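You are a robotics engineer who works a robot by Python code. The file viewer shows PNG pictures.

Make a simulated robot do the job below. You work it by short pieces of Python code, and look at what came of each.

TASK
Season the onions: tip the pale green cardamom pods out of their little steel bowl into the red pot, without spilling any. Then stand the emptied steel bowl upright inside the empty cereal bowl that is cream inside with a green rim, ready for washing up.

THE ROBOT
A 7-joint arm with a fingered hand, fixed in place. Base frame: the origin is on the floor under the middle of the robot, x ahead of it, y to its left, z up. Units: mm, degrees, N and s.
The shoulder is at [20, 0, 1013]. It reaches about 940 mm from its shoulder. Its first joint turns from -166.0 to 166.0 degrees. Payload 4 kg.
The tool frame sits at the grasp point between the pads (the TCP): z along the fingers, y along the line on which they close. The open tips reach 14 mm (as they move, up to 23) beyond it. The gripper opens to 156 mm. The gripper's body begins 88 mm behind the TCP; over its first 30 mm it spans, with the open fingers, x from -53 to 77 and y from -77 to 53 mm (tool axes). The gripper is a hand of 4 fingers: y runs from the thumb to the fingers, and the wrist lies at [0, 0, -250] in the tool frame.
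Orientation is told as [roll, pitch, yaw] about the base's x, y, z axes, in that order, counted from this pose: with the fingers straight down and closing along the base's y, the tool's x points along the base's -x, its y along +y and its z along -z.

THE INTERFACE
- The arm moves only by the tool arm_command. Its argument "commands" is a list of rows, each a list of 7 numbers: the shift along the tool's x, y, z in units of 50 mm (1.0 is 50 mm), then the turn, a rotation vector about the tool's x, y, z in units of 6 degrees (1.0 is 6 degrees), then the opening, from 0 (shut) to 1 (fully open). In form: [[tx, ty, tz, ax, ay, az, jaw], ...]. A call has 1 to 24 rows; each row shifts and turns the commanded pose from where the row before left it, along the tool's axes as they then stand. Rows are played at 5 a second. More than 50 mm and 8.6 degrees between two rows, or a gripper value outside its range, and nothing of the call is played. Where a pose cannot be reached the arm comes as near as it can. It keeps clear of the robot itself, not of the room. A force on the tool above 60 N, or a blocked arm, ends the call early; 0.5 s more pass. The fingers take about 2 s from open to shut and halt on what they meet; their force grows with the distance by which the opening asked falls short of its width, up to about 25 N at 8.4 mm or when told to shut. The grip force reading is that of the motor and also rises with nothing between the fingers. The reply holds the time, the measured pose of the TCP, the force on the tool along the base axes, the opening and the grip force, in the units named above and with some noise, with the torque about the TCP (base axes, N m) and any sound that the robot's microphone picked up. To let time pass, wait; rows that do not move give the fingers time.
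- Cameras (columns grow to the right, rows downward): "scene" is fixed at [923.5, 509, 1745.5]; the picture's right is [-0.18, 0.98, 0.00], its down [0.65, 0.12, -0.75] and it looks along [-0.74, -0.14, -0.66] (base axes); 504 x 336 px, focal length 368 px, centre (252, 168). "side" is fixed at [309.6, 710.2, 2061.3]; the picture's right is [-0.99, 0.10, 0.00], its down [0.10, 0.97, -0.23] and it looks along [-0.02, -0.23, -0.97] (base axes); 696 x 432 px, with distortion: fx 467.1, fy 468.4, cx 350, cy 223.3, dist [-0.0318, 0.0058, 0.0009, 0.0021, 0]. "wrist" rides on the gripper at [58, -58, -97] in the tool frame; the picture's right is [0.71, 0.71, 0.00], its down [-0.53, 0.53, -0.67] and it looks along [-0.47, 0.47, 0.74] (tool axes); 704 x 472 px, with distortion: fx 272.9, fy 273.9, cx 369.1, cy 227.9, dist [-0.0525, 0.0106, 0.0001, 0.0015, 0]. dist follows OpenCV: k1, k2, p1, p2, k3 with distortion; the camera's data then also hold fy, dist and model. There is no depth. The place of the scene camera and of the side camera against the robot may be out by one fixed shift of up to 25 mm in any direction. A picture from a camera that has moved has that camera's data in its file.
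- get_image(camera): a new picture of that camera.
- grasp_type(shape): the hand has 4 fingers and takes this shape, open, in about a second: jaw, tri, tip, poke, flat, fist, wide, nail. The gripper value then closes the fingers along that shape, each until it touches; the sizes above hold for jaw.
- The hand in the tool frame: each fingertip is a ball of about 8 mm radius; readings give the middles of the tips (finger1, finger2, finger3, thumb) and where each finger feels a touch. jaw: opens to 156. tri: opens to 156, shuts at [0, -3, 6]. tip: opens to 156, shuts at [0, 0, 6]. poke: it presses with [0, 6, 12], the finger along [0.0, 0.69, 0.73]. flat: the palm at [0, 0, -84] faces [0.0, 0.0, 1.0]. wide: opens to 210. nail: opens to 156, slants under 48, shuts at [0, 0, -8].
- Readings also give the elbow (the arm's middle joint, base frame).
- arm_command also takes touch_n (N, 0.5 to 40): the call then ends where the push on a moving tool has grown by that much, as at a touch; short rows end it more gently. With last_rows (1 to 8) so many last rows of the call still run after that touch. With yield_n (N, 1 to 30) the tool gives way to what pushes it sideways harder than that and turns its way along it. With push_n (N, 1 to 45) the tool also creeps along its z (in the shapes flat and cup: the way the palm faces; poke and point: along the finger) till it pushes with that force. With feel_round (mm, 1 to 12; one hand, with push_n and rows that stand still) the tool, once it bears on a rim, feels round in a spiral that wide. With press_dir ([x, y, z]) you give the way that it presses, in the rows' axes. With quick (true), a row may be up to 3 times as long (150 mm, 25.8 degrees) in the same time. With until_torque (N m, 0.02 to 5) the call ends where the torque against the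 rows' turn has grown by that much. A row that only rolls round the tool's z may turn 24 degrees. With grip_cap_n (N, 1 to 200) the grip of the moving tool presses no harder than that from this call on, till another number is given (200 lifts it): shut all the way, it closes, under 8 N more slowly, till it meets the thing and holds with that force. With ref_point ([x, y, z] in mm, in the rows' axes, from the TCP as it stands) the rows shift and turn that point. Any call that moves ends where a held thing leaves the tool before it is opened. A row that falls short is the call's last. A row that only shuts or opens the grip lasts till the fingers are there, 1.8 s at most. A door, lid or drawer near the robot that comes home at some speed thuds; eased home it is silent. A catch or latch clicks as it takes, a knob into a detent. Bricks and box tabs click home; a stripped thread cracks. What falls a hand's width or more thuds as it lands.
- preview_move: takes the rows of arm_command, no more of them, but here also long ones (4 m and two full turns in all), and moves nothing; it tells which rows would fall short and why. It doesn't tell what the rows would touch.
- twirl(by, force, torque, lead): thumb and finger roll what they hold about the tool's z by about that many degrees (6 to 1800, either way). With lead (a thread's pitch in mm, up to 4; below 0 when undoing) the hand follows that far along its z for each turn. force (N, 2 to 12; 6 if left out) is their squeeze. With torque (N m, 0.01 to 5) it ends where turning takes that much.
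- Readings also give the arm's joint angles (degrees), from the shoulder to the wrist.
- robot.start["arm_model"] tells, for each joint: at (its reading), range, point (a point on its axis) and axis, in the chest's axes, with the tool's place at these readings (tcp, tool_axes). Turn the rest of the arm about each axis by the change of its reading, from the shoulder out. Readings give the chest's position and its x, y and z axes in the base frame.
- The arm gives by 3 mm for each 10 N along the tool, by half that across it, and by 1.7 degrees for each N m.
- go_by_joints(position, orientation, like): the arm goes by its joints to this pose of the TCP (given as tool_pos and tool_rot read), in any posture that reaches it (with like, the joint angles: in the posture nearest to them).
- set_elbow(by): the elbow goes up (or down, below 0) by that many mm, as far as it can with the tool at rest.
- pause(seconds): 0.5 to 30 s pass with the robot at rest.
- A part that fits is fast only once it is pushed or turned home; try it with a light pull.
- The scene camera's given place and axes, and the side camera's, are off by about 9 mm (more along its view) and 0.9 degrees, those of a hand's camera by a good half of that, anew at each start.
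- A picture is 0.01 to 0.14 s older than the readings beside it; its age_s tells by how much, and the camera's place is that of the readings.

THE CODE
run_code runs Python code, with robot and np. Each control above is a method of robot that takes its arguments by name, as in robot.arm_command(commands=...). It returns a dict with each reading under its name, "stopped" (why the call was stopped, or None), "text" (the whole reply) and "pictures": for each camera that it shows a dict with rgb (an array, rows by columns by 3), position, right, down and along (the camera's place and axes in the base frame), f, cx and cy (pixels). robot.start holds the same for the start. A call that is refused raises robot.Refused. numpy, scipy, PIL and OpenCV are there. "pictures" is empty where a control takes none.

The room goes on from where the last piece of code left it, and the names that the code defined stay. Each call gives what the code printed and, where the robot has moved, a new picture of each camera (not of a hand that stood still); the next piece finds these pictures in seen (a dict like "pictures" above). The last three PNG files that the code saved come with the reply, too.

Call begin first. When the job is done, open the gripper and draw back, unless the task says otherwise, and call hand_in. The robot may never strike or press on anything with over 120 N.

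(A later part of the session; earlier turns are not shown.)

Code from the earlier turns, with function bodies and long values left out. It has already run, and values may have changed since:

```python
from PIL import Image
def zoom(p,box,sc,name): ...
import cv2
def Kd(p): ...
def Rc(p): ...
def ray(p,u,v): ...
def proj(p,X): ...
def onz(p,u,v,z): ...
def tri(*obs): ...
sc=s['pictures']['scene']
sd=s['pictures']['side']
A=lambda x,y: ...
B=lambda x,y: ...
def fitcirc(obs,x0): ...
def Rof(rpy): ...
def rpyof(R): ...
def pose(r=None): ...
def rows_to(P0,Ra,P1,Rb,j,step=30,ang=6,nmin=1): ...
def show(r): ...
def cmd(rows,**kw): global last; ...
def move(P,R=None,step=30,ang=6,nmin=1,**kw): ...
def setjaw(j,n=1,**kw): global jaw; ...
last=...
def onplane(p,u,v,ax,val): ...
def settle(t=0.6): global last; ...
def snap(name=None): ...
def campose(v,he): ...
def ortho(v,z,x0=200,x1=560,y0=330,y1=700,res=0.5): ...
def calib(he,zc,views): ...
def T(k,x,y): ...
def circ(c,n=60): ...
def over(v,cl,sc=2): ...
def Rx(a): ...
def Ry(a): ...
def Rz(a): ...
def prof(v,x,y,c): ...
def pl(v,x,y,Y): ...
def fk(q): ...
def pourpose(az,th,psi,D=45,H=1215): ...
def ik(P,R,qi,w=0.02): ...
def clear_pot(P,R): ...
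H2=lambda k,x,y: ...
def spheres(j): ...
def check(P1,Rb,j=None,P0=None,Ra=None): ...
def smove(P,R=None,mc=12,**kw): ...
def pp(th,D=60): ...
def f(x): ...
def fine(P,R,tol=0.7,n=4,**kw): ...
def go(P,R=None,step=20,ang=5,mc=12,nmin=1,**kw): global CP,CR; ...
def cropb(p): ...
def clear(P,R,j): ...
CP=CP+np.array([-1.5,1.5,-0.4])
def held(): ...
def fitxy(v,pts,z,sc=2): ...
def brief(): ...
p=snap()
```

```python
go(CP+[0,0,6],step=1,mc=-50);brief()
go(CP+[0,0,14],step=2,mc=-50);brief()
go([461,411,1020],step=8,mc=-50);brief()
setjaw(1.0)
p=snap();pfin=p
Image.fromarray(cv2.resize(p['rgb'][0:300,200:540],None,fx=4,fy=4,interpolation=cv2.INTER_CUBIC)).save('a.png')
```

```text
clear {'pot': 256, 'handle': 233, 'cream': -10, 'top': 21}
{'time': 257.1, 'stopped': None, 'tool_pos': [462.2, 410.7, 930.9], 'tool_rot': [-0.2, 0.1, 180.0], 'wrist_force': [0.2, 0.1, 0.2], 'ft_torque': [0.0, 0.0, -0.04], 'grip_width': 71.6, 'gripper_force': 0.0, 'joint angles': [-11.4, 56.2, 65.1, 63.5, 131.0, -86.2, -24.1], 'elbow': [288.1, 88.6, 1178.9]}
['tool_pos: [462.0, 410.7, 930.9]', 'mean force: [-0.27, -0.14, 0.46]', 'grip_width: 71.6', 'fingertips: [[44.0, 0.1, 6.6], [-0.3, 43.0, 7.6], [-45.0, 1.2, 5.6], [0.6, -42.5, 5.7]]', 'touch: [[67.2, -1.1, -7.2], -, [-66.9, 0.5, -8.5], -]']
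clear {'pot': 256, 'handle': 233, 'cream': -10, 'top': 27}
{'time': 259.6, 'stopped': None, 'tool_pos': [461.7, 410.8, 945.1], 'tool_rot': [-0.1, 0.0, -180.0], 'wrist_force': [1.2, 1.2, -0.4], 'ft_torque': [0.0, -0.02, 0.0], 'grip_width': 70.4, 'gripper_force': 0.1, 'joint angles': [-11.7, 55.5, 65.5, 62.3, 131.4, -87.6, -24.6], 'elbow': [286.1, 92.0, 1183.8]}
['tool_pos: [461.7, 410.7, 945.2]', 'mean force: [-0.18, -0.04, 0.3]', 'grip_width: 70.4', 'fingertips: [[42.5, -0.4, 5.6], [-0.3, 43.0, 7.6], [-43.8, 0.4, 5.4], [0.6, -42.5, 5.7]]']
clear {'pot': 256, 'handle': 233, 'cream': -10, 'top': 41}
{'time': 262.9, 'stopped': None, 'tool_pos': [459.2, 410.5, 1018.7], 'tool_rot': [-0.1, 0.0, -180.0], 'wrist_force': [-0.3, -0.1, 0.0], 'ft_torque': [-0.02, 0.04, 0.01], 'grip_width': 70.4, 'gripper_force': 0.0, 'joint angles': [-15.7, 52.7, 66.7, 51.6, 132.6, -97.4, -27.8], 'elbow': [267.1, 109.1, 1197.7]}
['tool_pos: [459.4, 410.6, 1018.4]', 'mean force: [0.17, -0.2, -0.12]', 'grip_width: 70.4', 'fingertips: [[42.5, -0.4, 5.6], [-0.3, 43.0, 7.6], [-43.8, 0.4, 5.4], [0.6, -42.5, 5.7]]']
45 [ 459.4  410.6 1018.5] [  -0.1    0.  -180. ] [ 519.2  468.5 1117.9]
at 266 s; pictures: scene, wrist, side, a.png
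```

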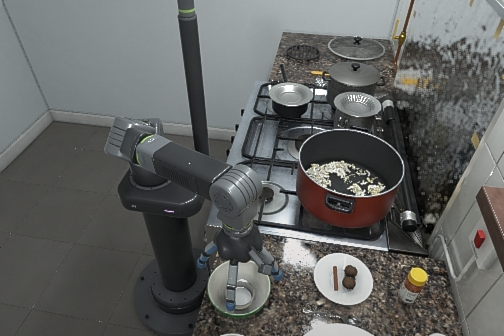

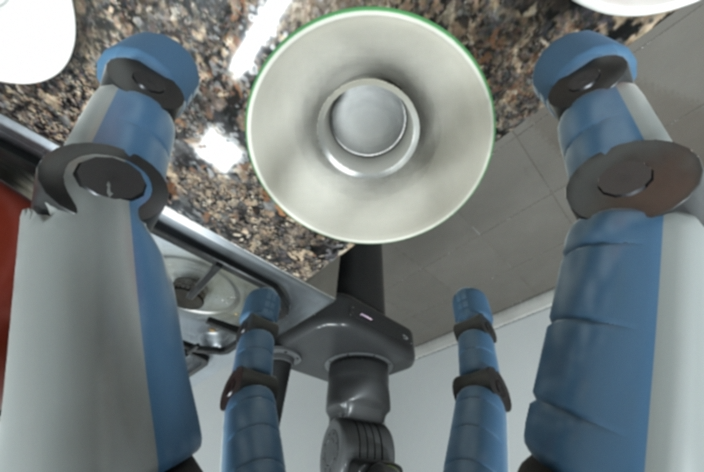

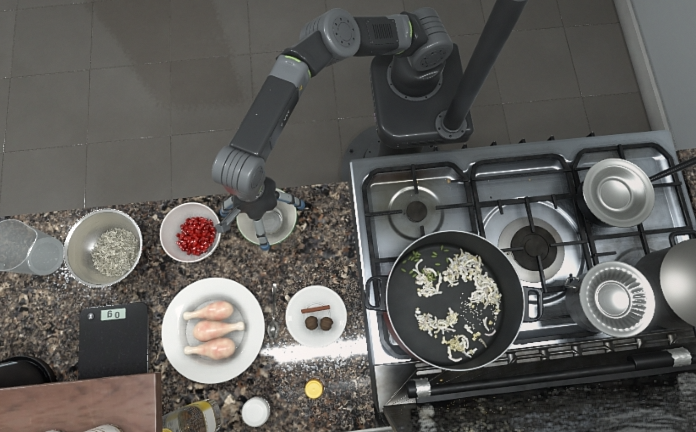

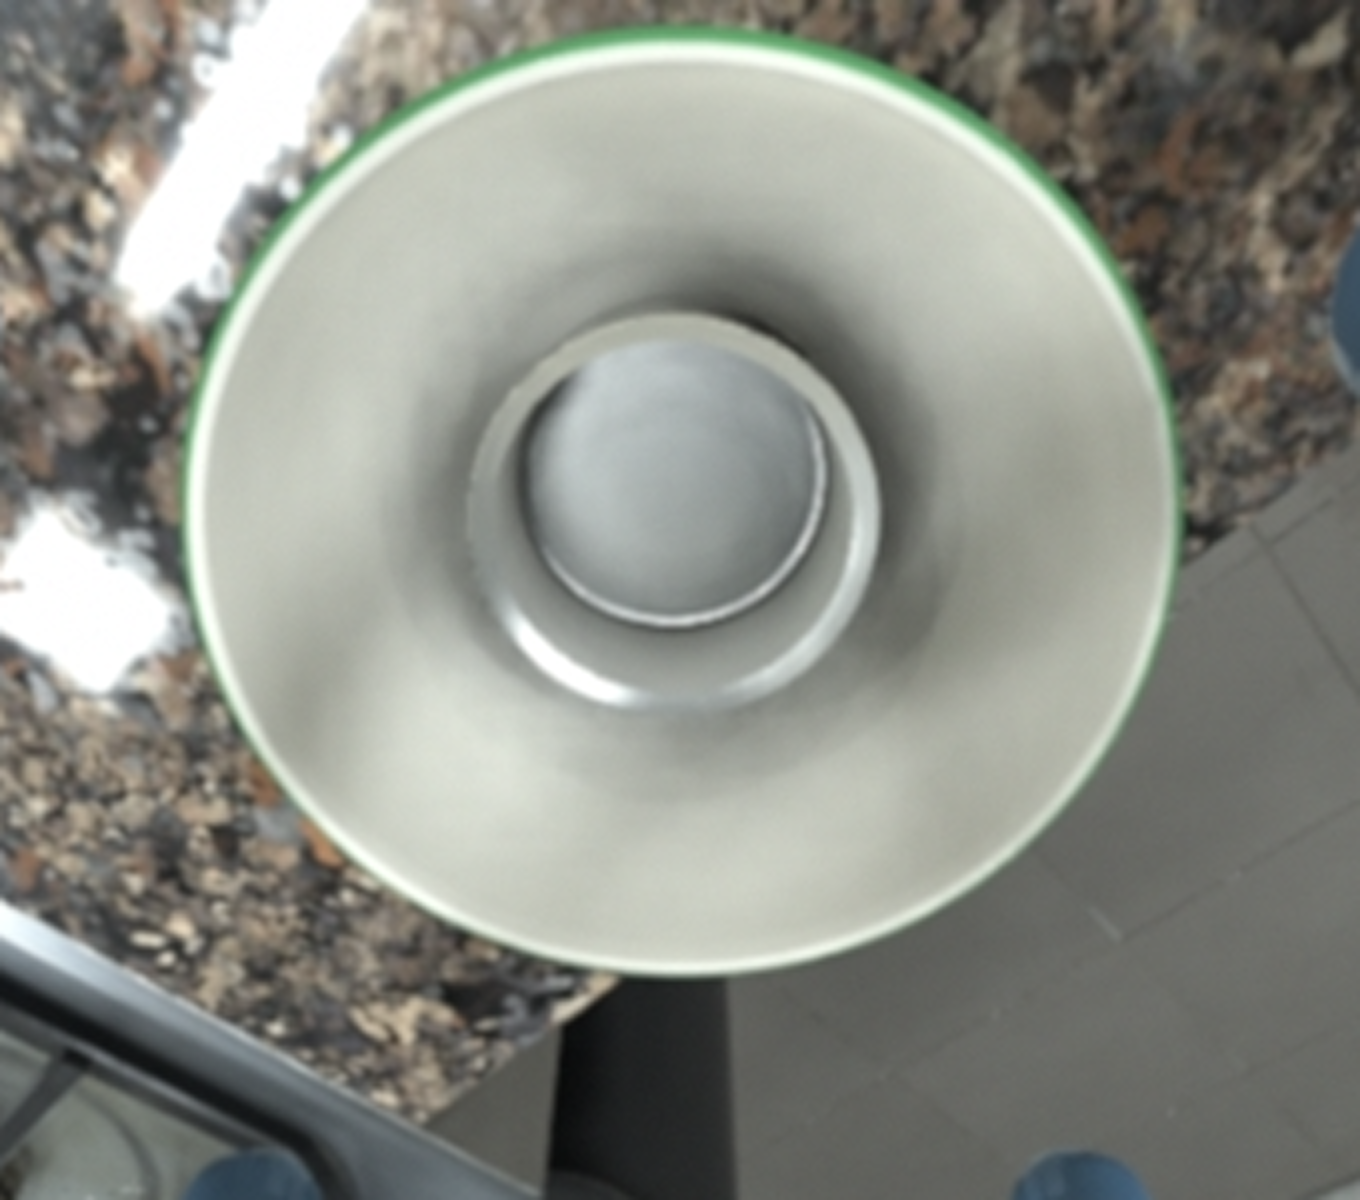

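```python
go([400,390,1080],Rof([0,0,150]),step=20,ang=6)
Rv=Rx(12)@Rof([0,0,80])
go([250,380,1070],Rof([0,0,95]),step=20,ang=6);s1=snap()
go([110,370,1030],Rx(10)@Rof([0,0,55]),step=18,ang=5);s2=snap()
for n,p in (('a',s1),('b',s2)):
    Image.fromarray(cv2.resize(p['rgb'],None,fx=2,fy=2,interpolation=cv2.INTER_CUBIC)).save(n+'.png')
```

```text
clear {'pot': 190, 'handle': 186, 'cream': 47, 'top': 116}
{'time': 267.6, 'stopped': None, 'tool_pos': [399.8, 388.5, 1082.4], 'tool_rot': [0.0, -0.2, 150.2], 'wrist_force': [0.1, -0.1, 0.0], 'ft_torque': [-0.02, 0.02, 0.0], 'grip_width': 155.3, 'gripper_force': 0.1, 'joint angles': [-9.7, 40.4, 68.2, 62.1, 142.7, -98.0, 5.6], 'elbow': [234.5, 72.2, 1251.5]}
clear {'pot': 106, 'handle': 130, 'cream': 100, 'top': 166}
{'time': 270.1, 'stopped': None, 'tool_pos': [251.2, 377.3, 1072.2], 'tool_rot': [0.2, -0.1, 94.8], 'wrist_force': [0.5, -0.4, -0.1], 'ft_torque': [0.01, -0.04, 0.01], 'grip_width': 155.3, 'gripper_force': 0.0, 'joint angles': [6.7, 32.3, 91.2, 90.4, 147.9, -90.2, 79.5], 'elbow': [197.6, 17.9, 1287.8]}
46 [ 251.1  377.4 1072.1] [ 0.2 -0.2 95.1] [ 315.   326.3 1168.5]
clear {'pot': 77, 'handle': 130, 'cream': 108, 'top': 114}
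{'time': 273.1, 'stopped': None, 'tool_pos': [109.1, 367.7, 1028.4], 'tool_rot': [5.7, -8.3, 54.3], 'wrist_force': [0.0, -0.6, 0.1], 'ft_torque': [0.01, -0.01, 0.01], 'grip_width': 155.3, 'gripper_force': 0.1, 'joint angles': [23.3, 33.0, 118.6, 116.7, 148.4, -72.0, 140.2], 'elbow': [180.1, -33.7, 1295.7]}
47 [ 109.2  367.7 1028.4] [ 5.8 -8.2 54.4] [ 124.6  272.7 1110.5]
at 274 s; pictures: scene, wrist, side, a.png, b.png
```

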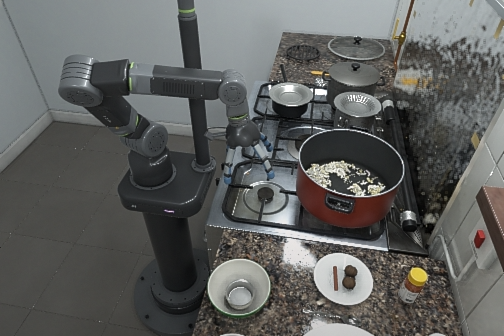

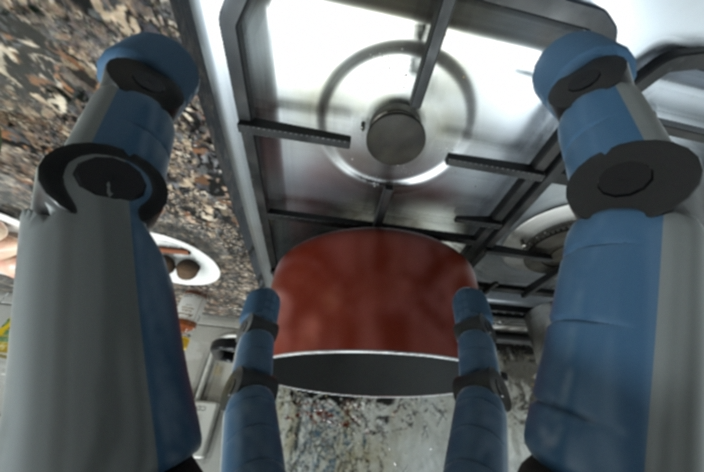

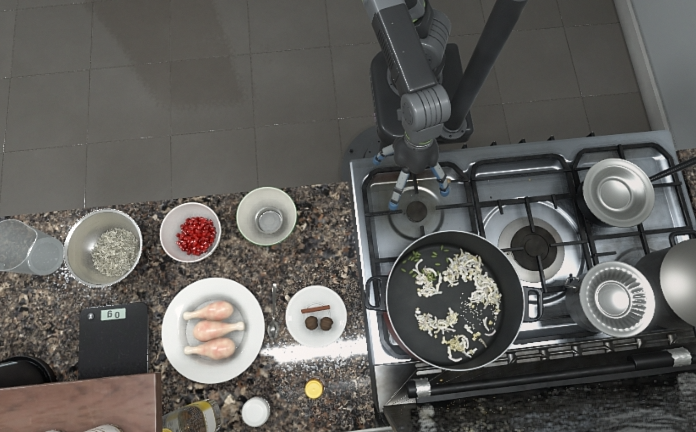

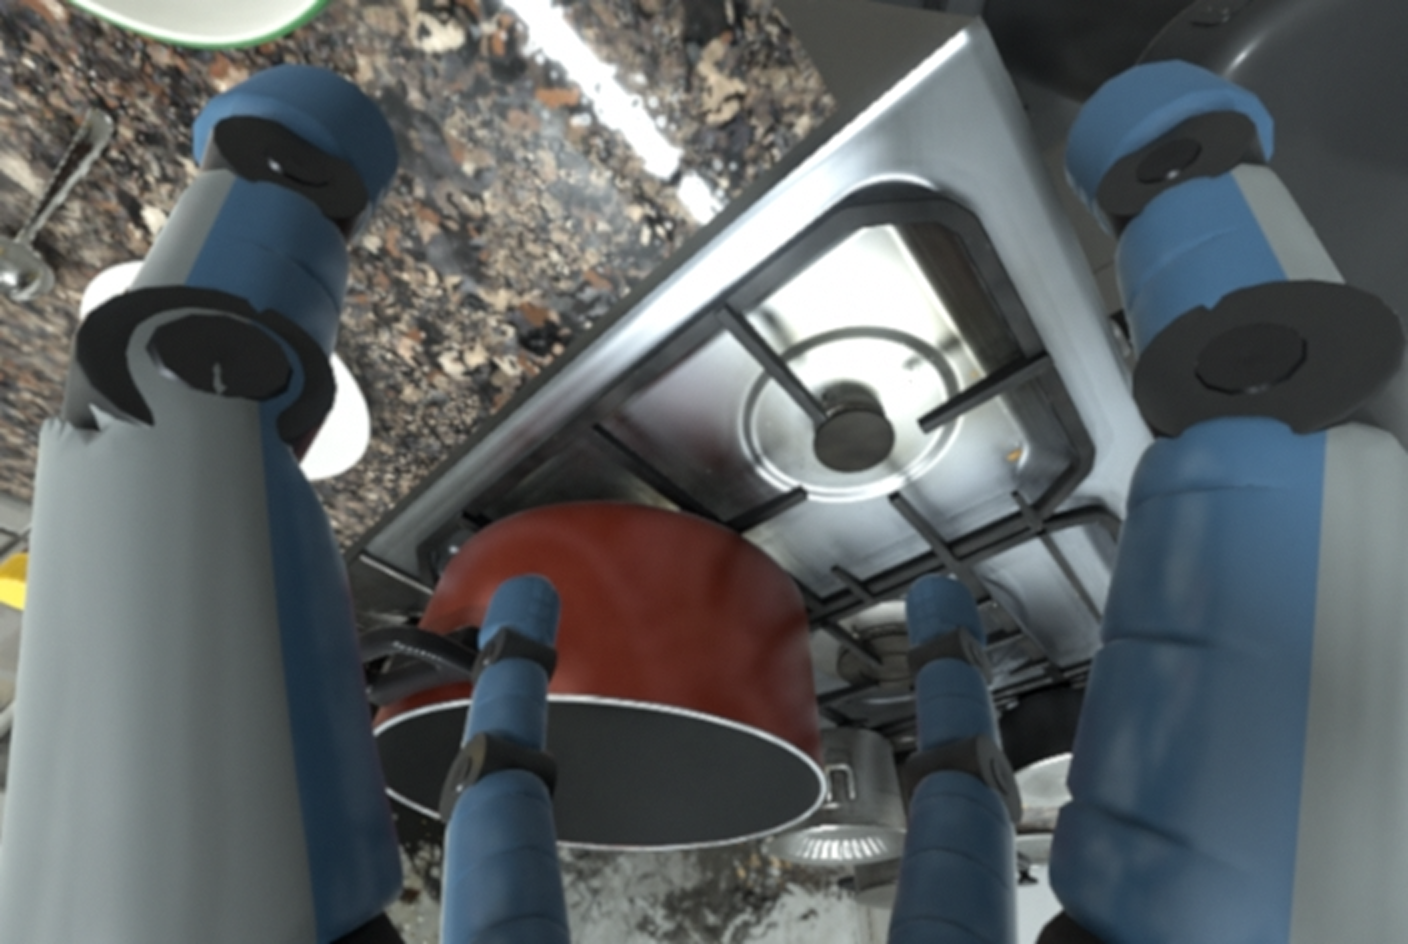

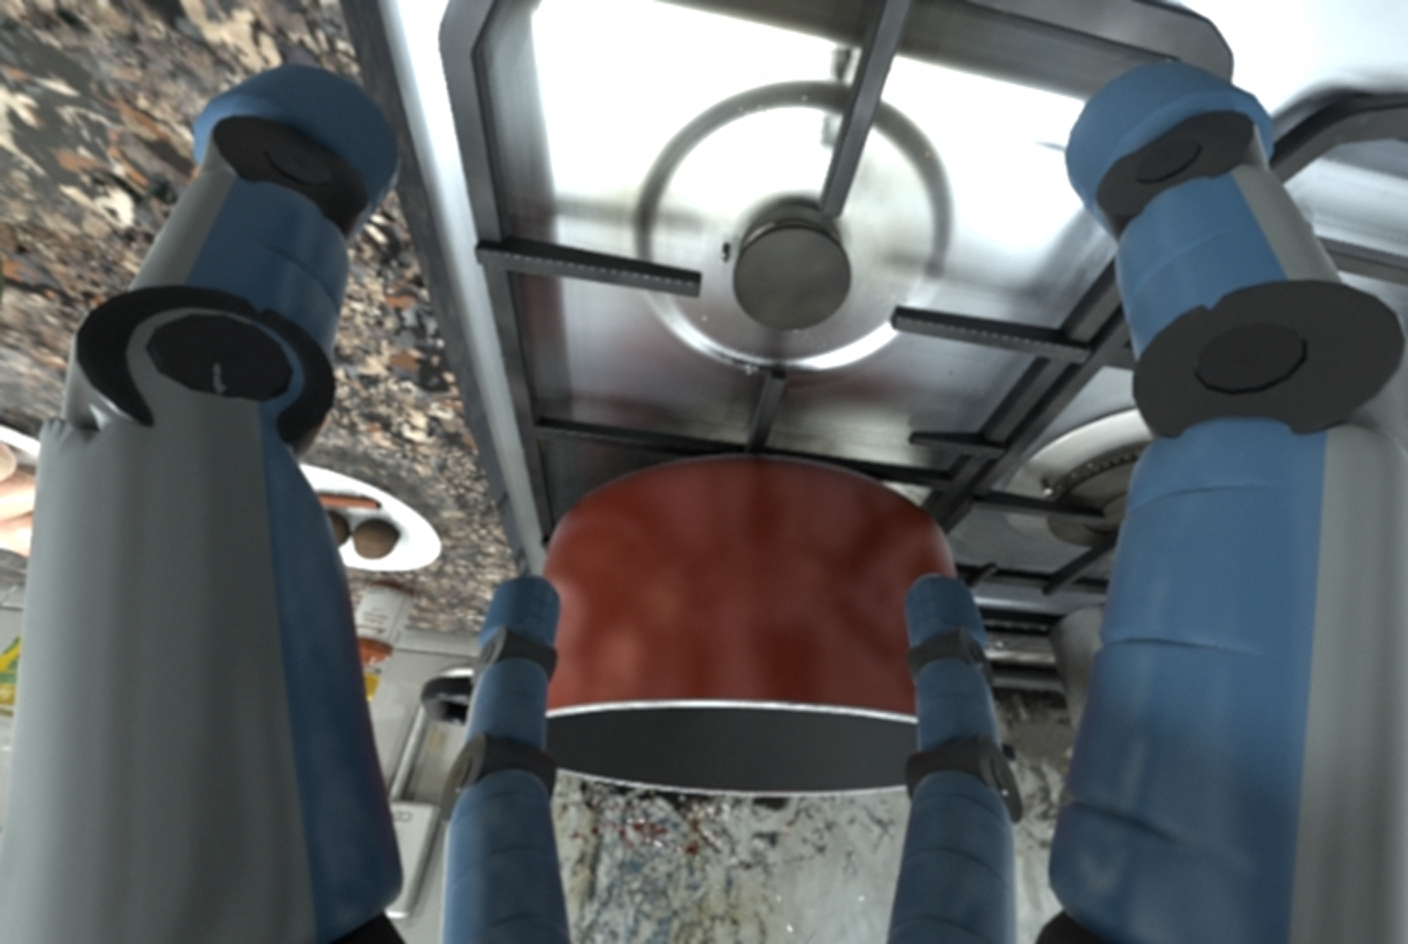

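```python
go([250,390,1090],Rof([0,0,95]),step=20,ang=6)
setjaw(0.7)
go([280,420,1100],Rof([0,0,170]),step=20,ang=7)
go([280,420,1100],Rof([0,0,247]),step=20,ang=7)
go([195,475,1130],pp(10)[1],step=20,ang=5)
P,R=pp(40,60);go(P+[0,0,5],R,step=18,ang=5);s3=snap()
P,R=pp(45,15);P[2]=1085;go(P,R,step=10,ang=4,mc=18);s4=snap()
for n,p in (('a',s3),('b',s4)):
    Image.fromarray(cv2.resize(p['rgb'][60:400,200:540],None,fx=4,fy=4,interpolation=cv2.INTER_CUBIC)).save(n+'.png')
```

```text
clear {'pot': 77, 'handle': 126, 'cream': 126, 'top': 114}
{'time': 275.8, 'stopped': None, 'tool_pos': [249.1, 390.1, 1092.6], 'tool_rot': [0.2, 0.1, 94.9], 'wrist_force': [-0.1, -0.3, 0.0], 'ft_torque': [-0.02, -0.02, -0.04], 'grip_width': 155.3, 'gripper_force': 0.0, 'joint angles': [0.6, 42.6, 98.3, 84.8, 137.4, -99.6, 87.1], 'elbow': [235.5, 36.8, 1259.1]}
clear {'pot': 109, 'handle': 136, 'cream': 133, 'top': 186}
{'time': 280.2, 'stopped': None, 'tool_pos': [279.9, 418.5, 1101.3], 'tool_rot': [0.1, -0.2, 170.1], 'wrist_force': [0.2, -0.2, 0.1], 'ft_torque': [0.0, -0.01, -0.04], 'grip_width': 108.1, 'gripper_force': 0.1, 'joint angles': [-9.1, 48.1, 95.5, 73.1, 129.9, -105.3, 9.7], 'elbow': [250.1, 76.9, 1233.6]}
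clear {'pot': 109, 'handle': 129, 'cream': 133, 'top': 196}
{'time': 282.9, 'stopped': None, 'tool_pos': [280.0, 417.4, 1102.4], 'tool_rot': [-0.1, 0.0, -112.8], 'wrist_force': [-0.4, -0.4, 0.1], 'ft_torque': [-0.01, -0.01, 0.0], 'grip_width': 108.1, 'gripper_force': 0.1, 'joint angles': [-8.7, 47.4, 95.1, 73.5, 130.7, -104.8, -67.5], 'elbow': [249.6, 74.7, 1234.4]}
clear {'pot': 72, 'handle': 109, 'cream': 135, 'top': 196}
{'time': 284.6, 'stopped': None, 'tool_pos': [195.8, 472.4, 1130.8], 'tool_rot': [-7.0, 7.3, -113.5], 'wrist_force': [-0.4, 0.0, 0.5], 'ft_torque': [0.0, 0.0, -0.04], 'grip_width': 108.1, 'gripper_force': 0.1, 'joint angles': [-14.2, 45.6, 98.6, 73.7, 134.5, -97.6, -58.4], 'elbow': [235.7, 92.6, 1244.6]}
clear {'pot': 36, 'handle': 77, 'cream': 198, 'top': 196}
{'time': 287.1, 'stopped': None, 'tool_pos': [80.8, 595.9, 1129.2], 'tool_rot': [-30.5, 27.1, -120.4], 'wrist_force': [-0.1, -0.1, 0.6], 'ft_torque': [0.01, 0.02, 0.01], 'grip_width': 108.2, 'gripper_force': 0.0, 'joint angles': [-17.4, 50.8, 101.7, 86.1, 129.5, -61.7, -45.3], 'elbow': [245.2, 109.3, 1225.2]}
48 [  81.2  596.  1129.5] [ -30.7   26.9 -120.4] [  82.1  596.6 1255.6]
clear {'pot': 47, 'handle': 51, 'cream': 302, 'top': 152}
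{'time': 289.4, 'stopped': None, 'tool_pos': [65.4, 636.6, 1087.6], 'tool_rot': [-35.2, 30.0, -122.7], 'wrist_force': [0.2, -1.3, -0.5], 'ft_torque': [0.01, 0.01, 0.01], 'grip_width': 108.2, 'gripper_force': 0.0, 'joint angles': [-21.8, 54.2, 95.9, 88.2, 124.4, -50.9, -42.8], 'elbow': [251.2, 132.7, 1205.7]}
49 [  65.8  636.7 1087.2] [ -35.3   30.  -122.7] [  70.6  628.1 1214.3]
at 290 s; pictures: scene, wrist, side, a.png, b.png
```

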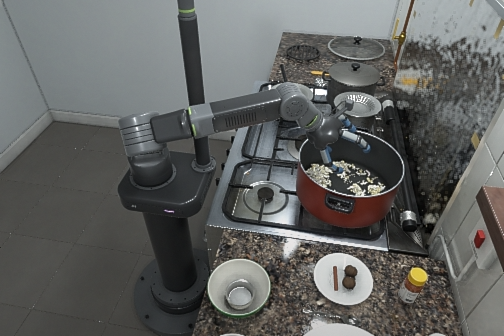

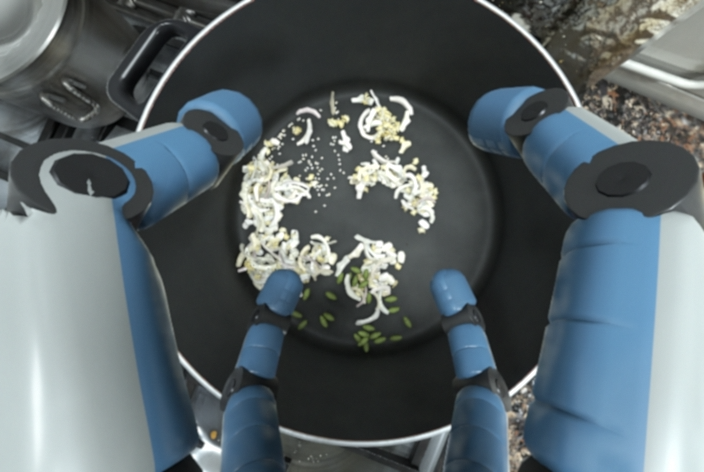

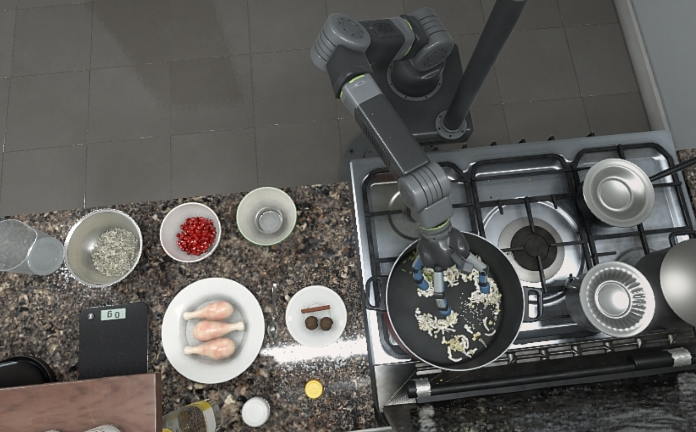

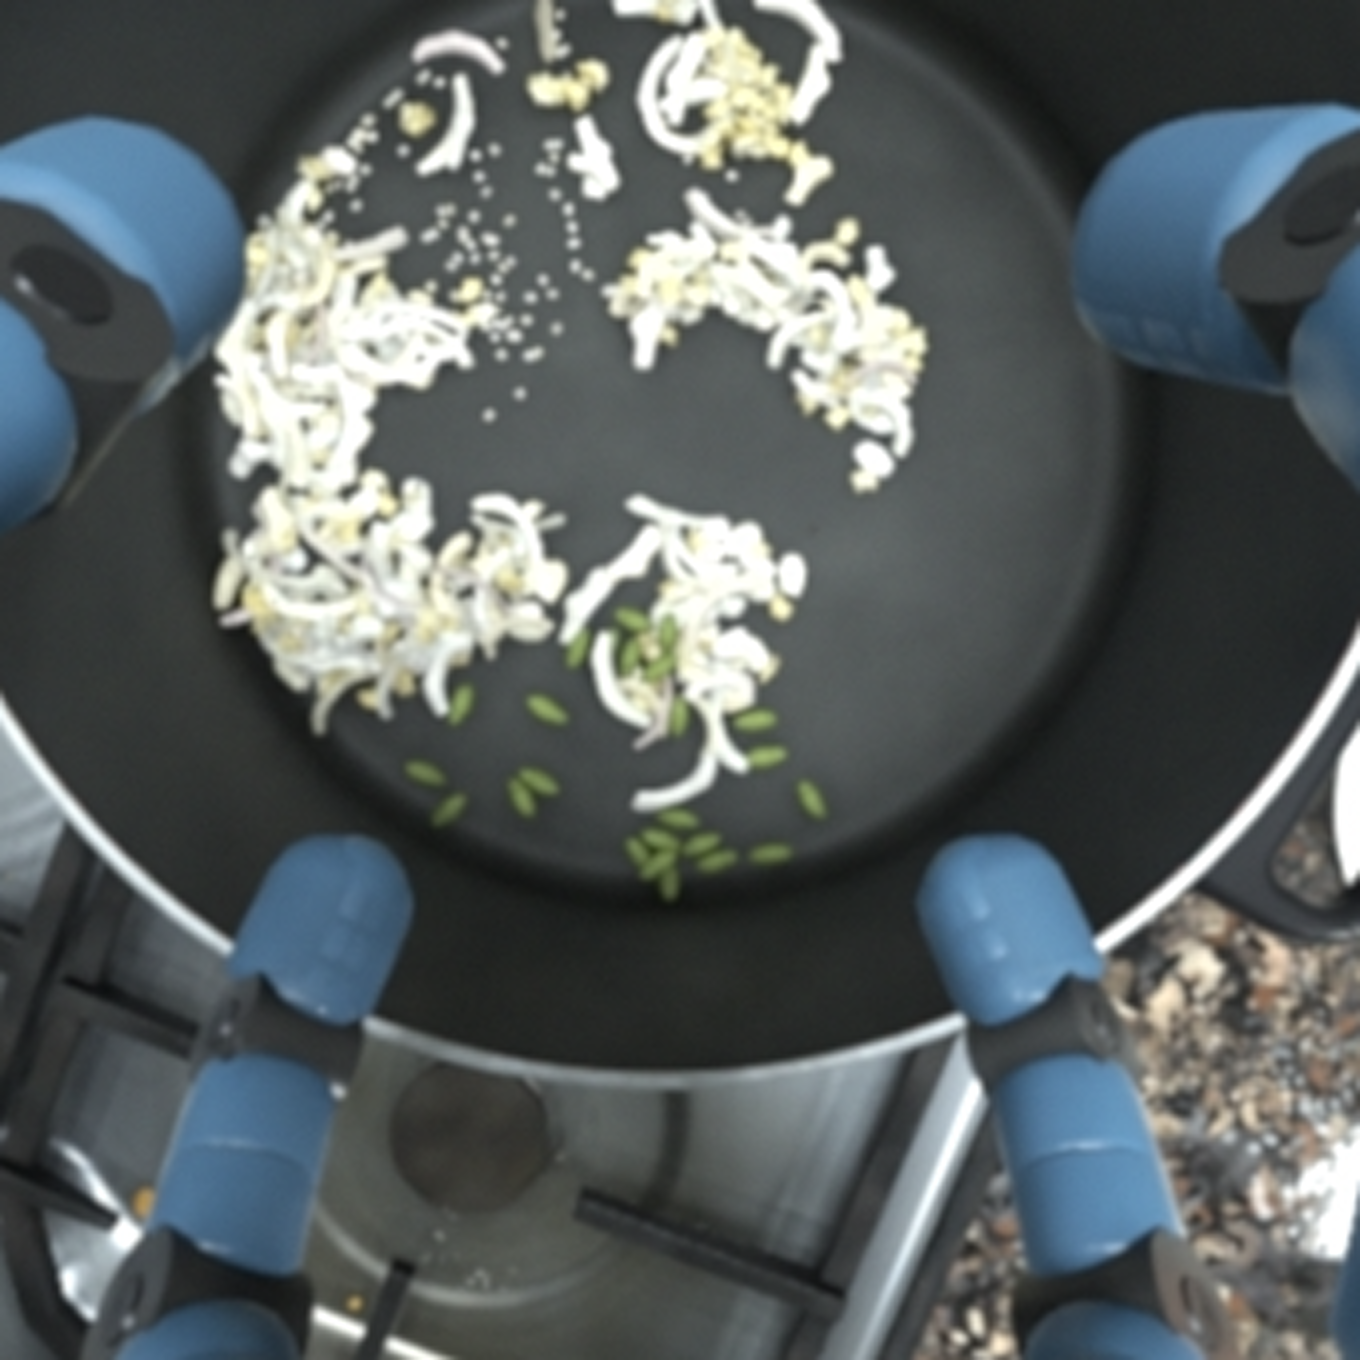

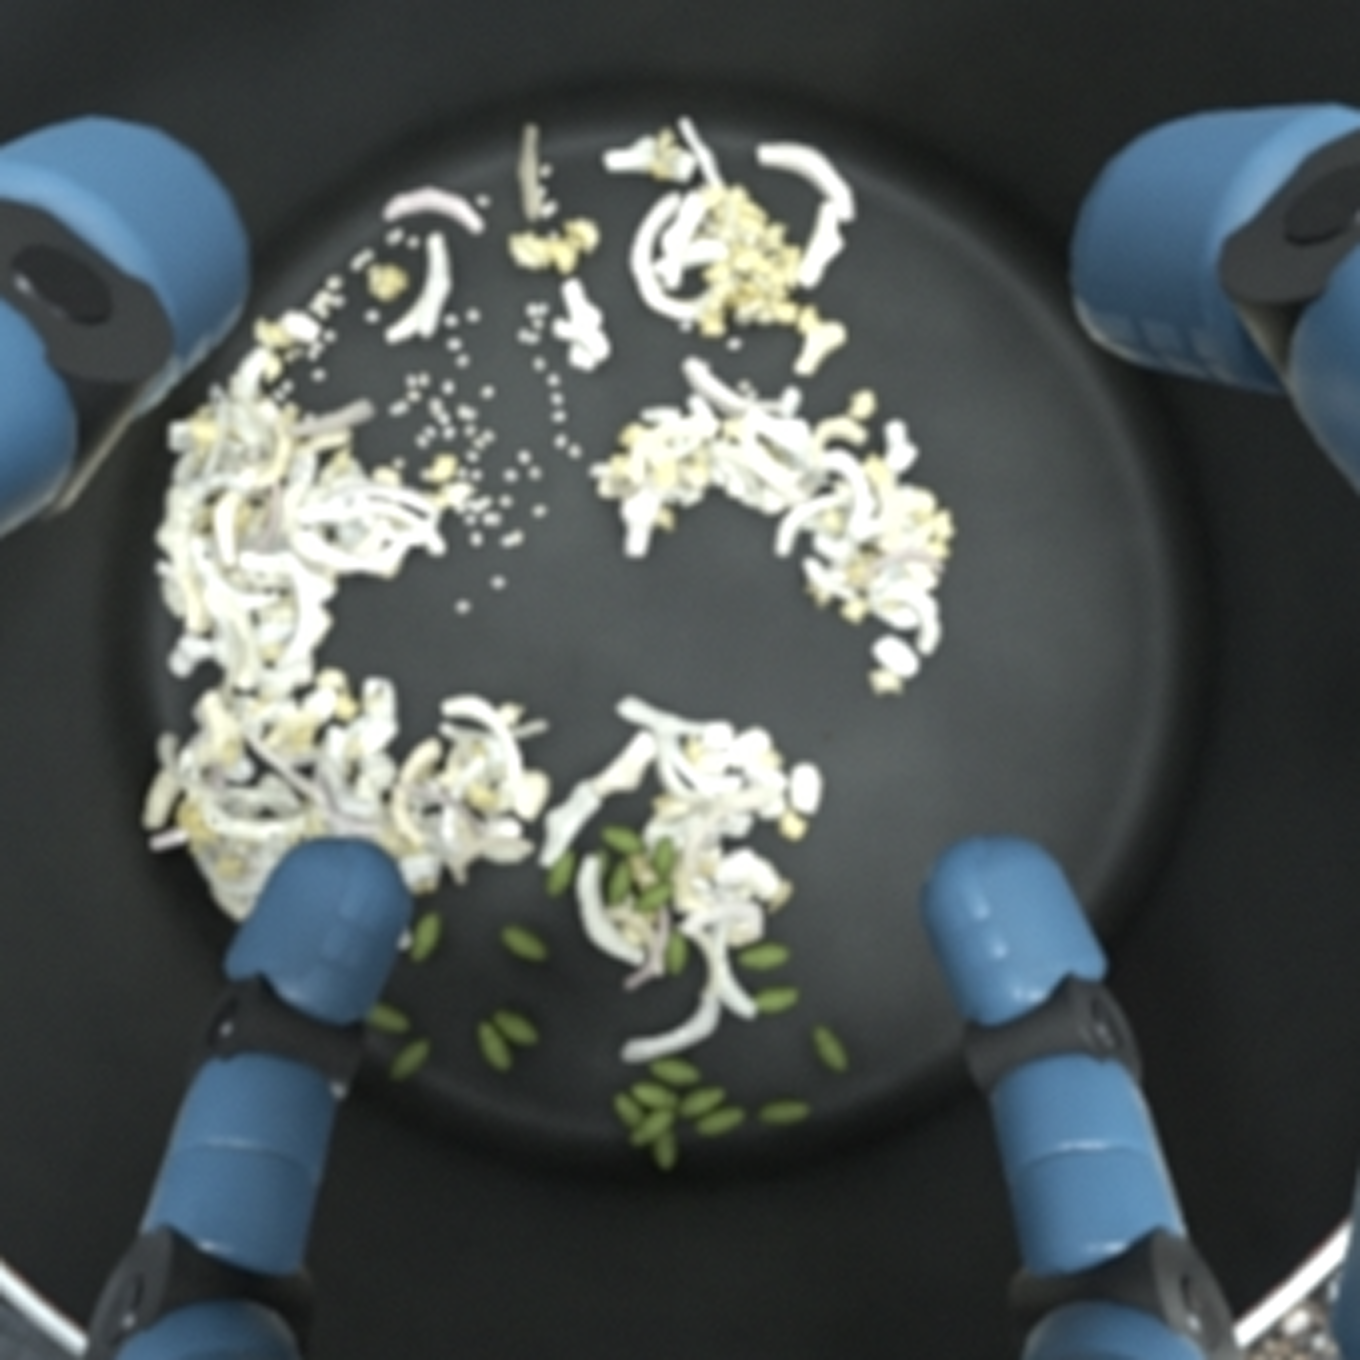

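```python
def avg(cam,n=8):
    L=[]
    for i in range(n):
        robot.pause(seconds=0.5) if i%4==0 else None
        L.append(robot.get_image(camera=cam)['pictures'][cam]['rgb'].astype(float))
    return np.mean(L,0)
w=avg('wrist',8)[225:360,300:430]
big=cv2.resize(w,None,fx=7,fy=7,interpolation=cv2.INTER_CUBIC)
g=np.clip((big[...,1]-big[...,0])*12,0,255)
Image.fromarray(np.hstack([np.clip(big,0,255),np.dstack([g,g,g])]).astype('u1')).save('a.png')
P,R=pp(40,60);go(P+[0,0,10],R,step=12,ang=4)
go([195,475,1135],pp(10)[1],step=18,ang=5)
go([330,380,1110],Rof([0,0,200]),step=20,ang=6)
go([430,240,1110],Rof([0,0,120]),step=20,ang=7)
go([500,80,1100],Rof([0,0,45]),step=20,ang=7)
setjaw(1.0);settle(1)
a=avg('side');b=avg('scene')
def dif(a,b0):
    b0=b0.astype(float);b0=b0*(a.mean()/b0.mean())
    return np.clip(cv2.GaussianBlur(abs(a-b0).max(2),(0,0),0.7)*4,0,255)
d=dif(a,sd['rgb']);Image.fromarray(np.vstack([a,np.dstack([d]*3)]).astype('u1')).resize((1392,1728),Image.BICUBIC).save('b.png')
d=dif(b,sc['rgb']);Image.fromarray(np.vstack([b,np.dstack([d]*3)]).astype('u1')).resize((1260,1680),Image.BICUBIC).save('c.png')
```

```text
clear {'pot': 47, 'handle': 51, 'cream': 305, 'top': 152}
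{'time': 292.8, 'stopped': None, 'tool_pos': [81.6, 594.6, 1136.4], 'tool_rot': [-30.6, 27.1, -120.5], 'wrist_force': [0.7, -0.6, -0.3], 'ft_torque': [-0.04, 0.01, 0.02], 'grip_width': 108.2, 'gripper_force': 0.0, 'joint angles': [-17.5, 50.6, 102.3, 85.4, 129.5, -62.4, -45.3], 'elbow': [243.6, 110.4, 1226.4]}
clear {'pot': 41, 'handle': 80, 'cream': 202, 'top': 201}
{'time': 295.2, 'stopped': None, 'tool_pos': [196.4, 472.0, 1137.6], 'tool_rot': [-7.2, 7.3, -113.3], 'wrist_force': [-0.1, -0.3, -0.3], 'ft_torque': [0.03, -0.02, -0.05], 'grip_width': 108.2, 'gripper_force': 0.0, 'joint angles': [-14.4, 45.7, 99.3, 72.9, 134.3, -98.4, -58.4], 'elbow': [231.7, 94.5, 1245.6]}
clear {'pot': 77, 'handle': 114, 'cream': 137, 'top': 206}
{'time': 297.6, 'stopped': None, 'tool_pos': [331.2, 378.7, 1112.8], 'tool_rot': [0.1, 0.0, -160.0], 'wrist_force': [-0.1, 0.0, -0.3], 'ft_torque': [0.01, 0.02, -0.01], 'grip_width': 108.2, 'gripper_force': 0.2, 'joint angles': [-0.9, 41.6, 89.3, 72.4, 137.1, -102.6, -31.3], 'elbow': [236.7, 40.2, 1255.6]}
clear {'pot': 179, 'handle': 182, 'cream': 137, 'top': 206}
{'time': 300.5, 'stopped': None, 'tool_pos': [429.2, 237.8, 1111.9], 'tool_rot': [-0.2, -0.3, 120.0], 'wrist_force': [0.2, -0.1, 0.6], 'ft_torque': [-0.01, 0.02, 0.0], 'grip_width': 108.2, 'gripper_force': 0.0, 'joint angles': [22.5, 30.5, 79.3, 76.6, 150.1, -95.9, 21.6], 'elbow': [189.5, -31.7, 1290.9]}
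clear {'pot': 339, 'handle': 344, 'cream': 148, 'top': 196}
{'time': 303.2, 'stopped': None, 'tool_pos': [501.8, 77.4, 1099.6], 'tool_rot': [0.1, -0.1, 44.8], 'wrist_force': [0.0, -0.8, -1.0], 'ft_torque': [0.0, -0.02, 0.02], 'grip_width': 108.2, 'gripper_force': 0.1, 'joint angles': [39.5, 30.3, 73.3, 75.6, 151.2, -94.2, 74.2], 'elbow': [177.6, -84.5, 1289.0]}
at 307 s; pictures: scene, wrist, side, a.png, b.png, c.png
```

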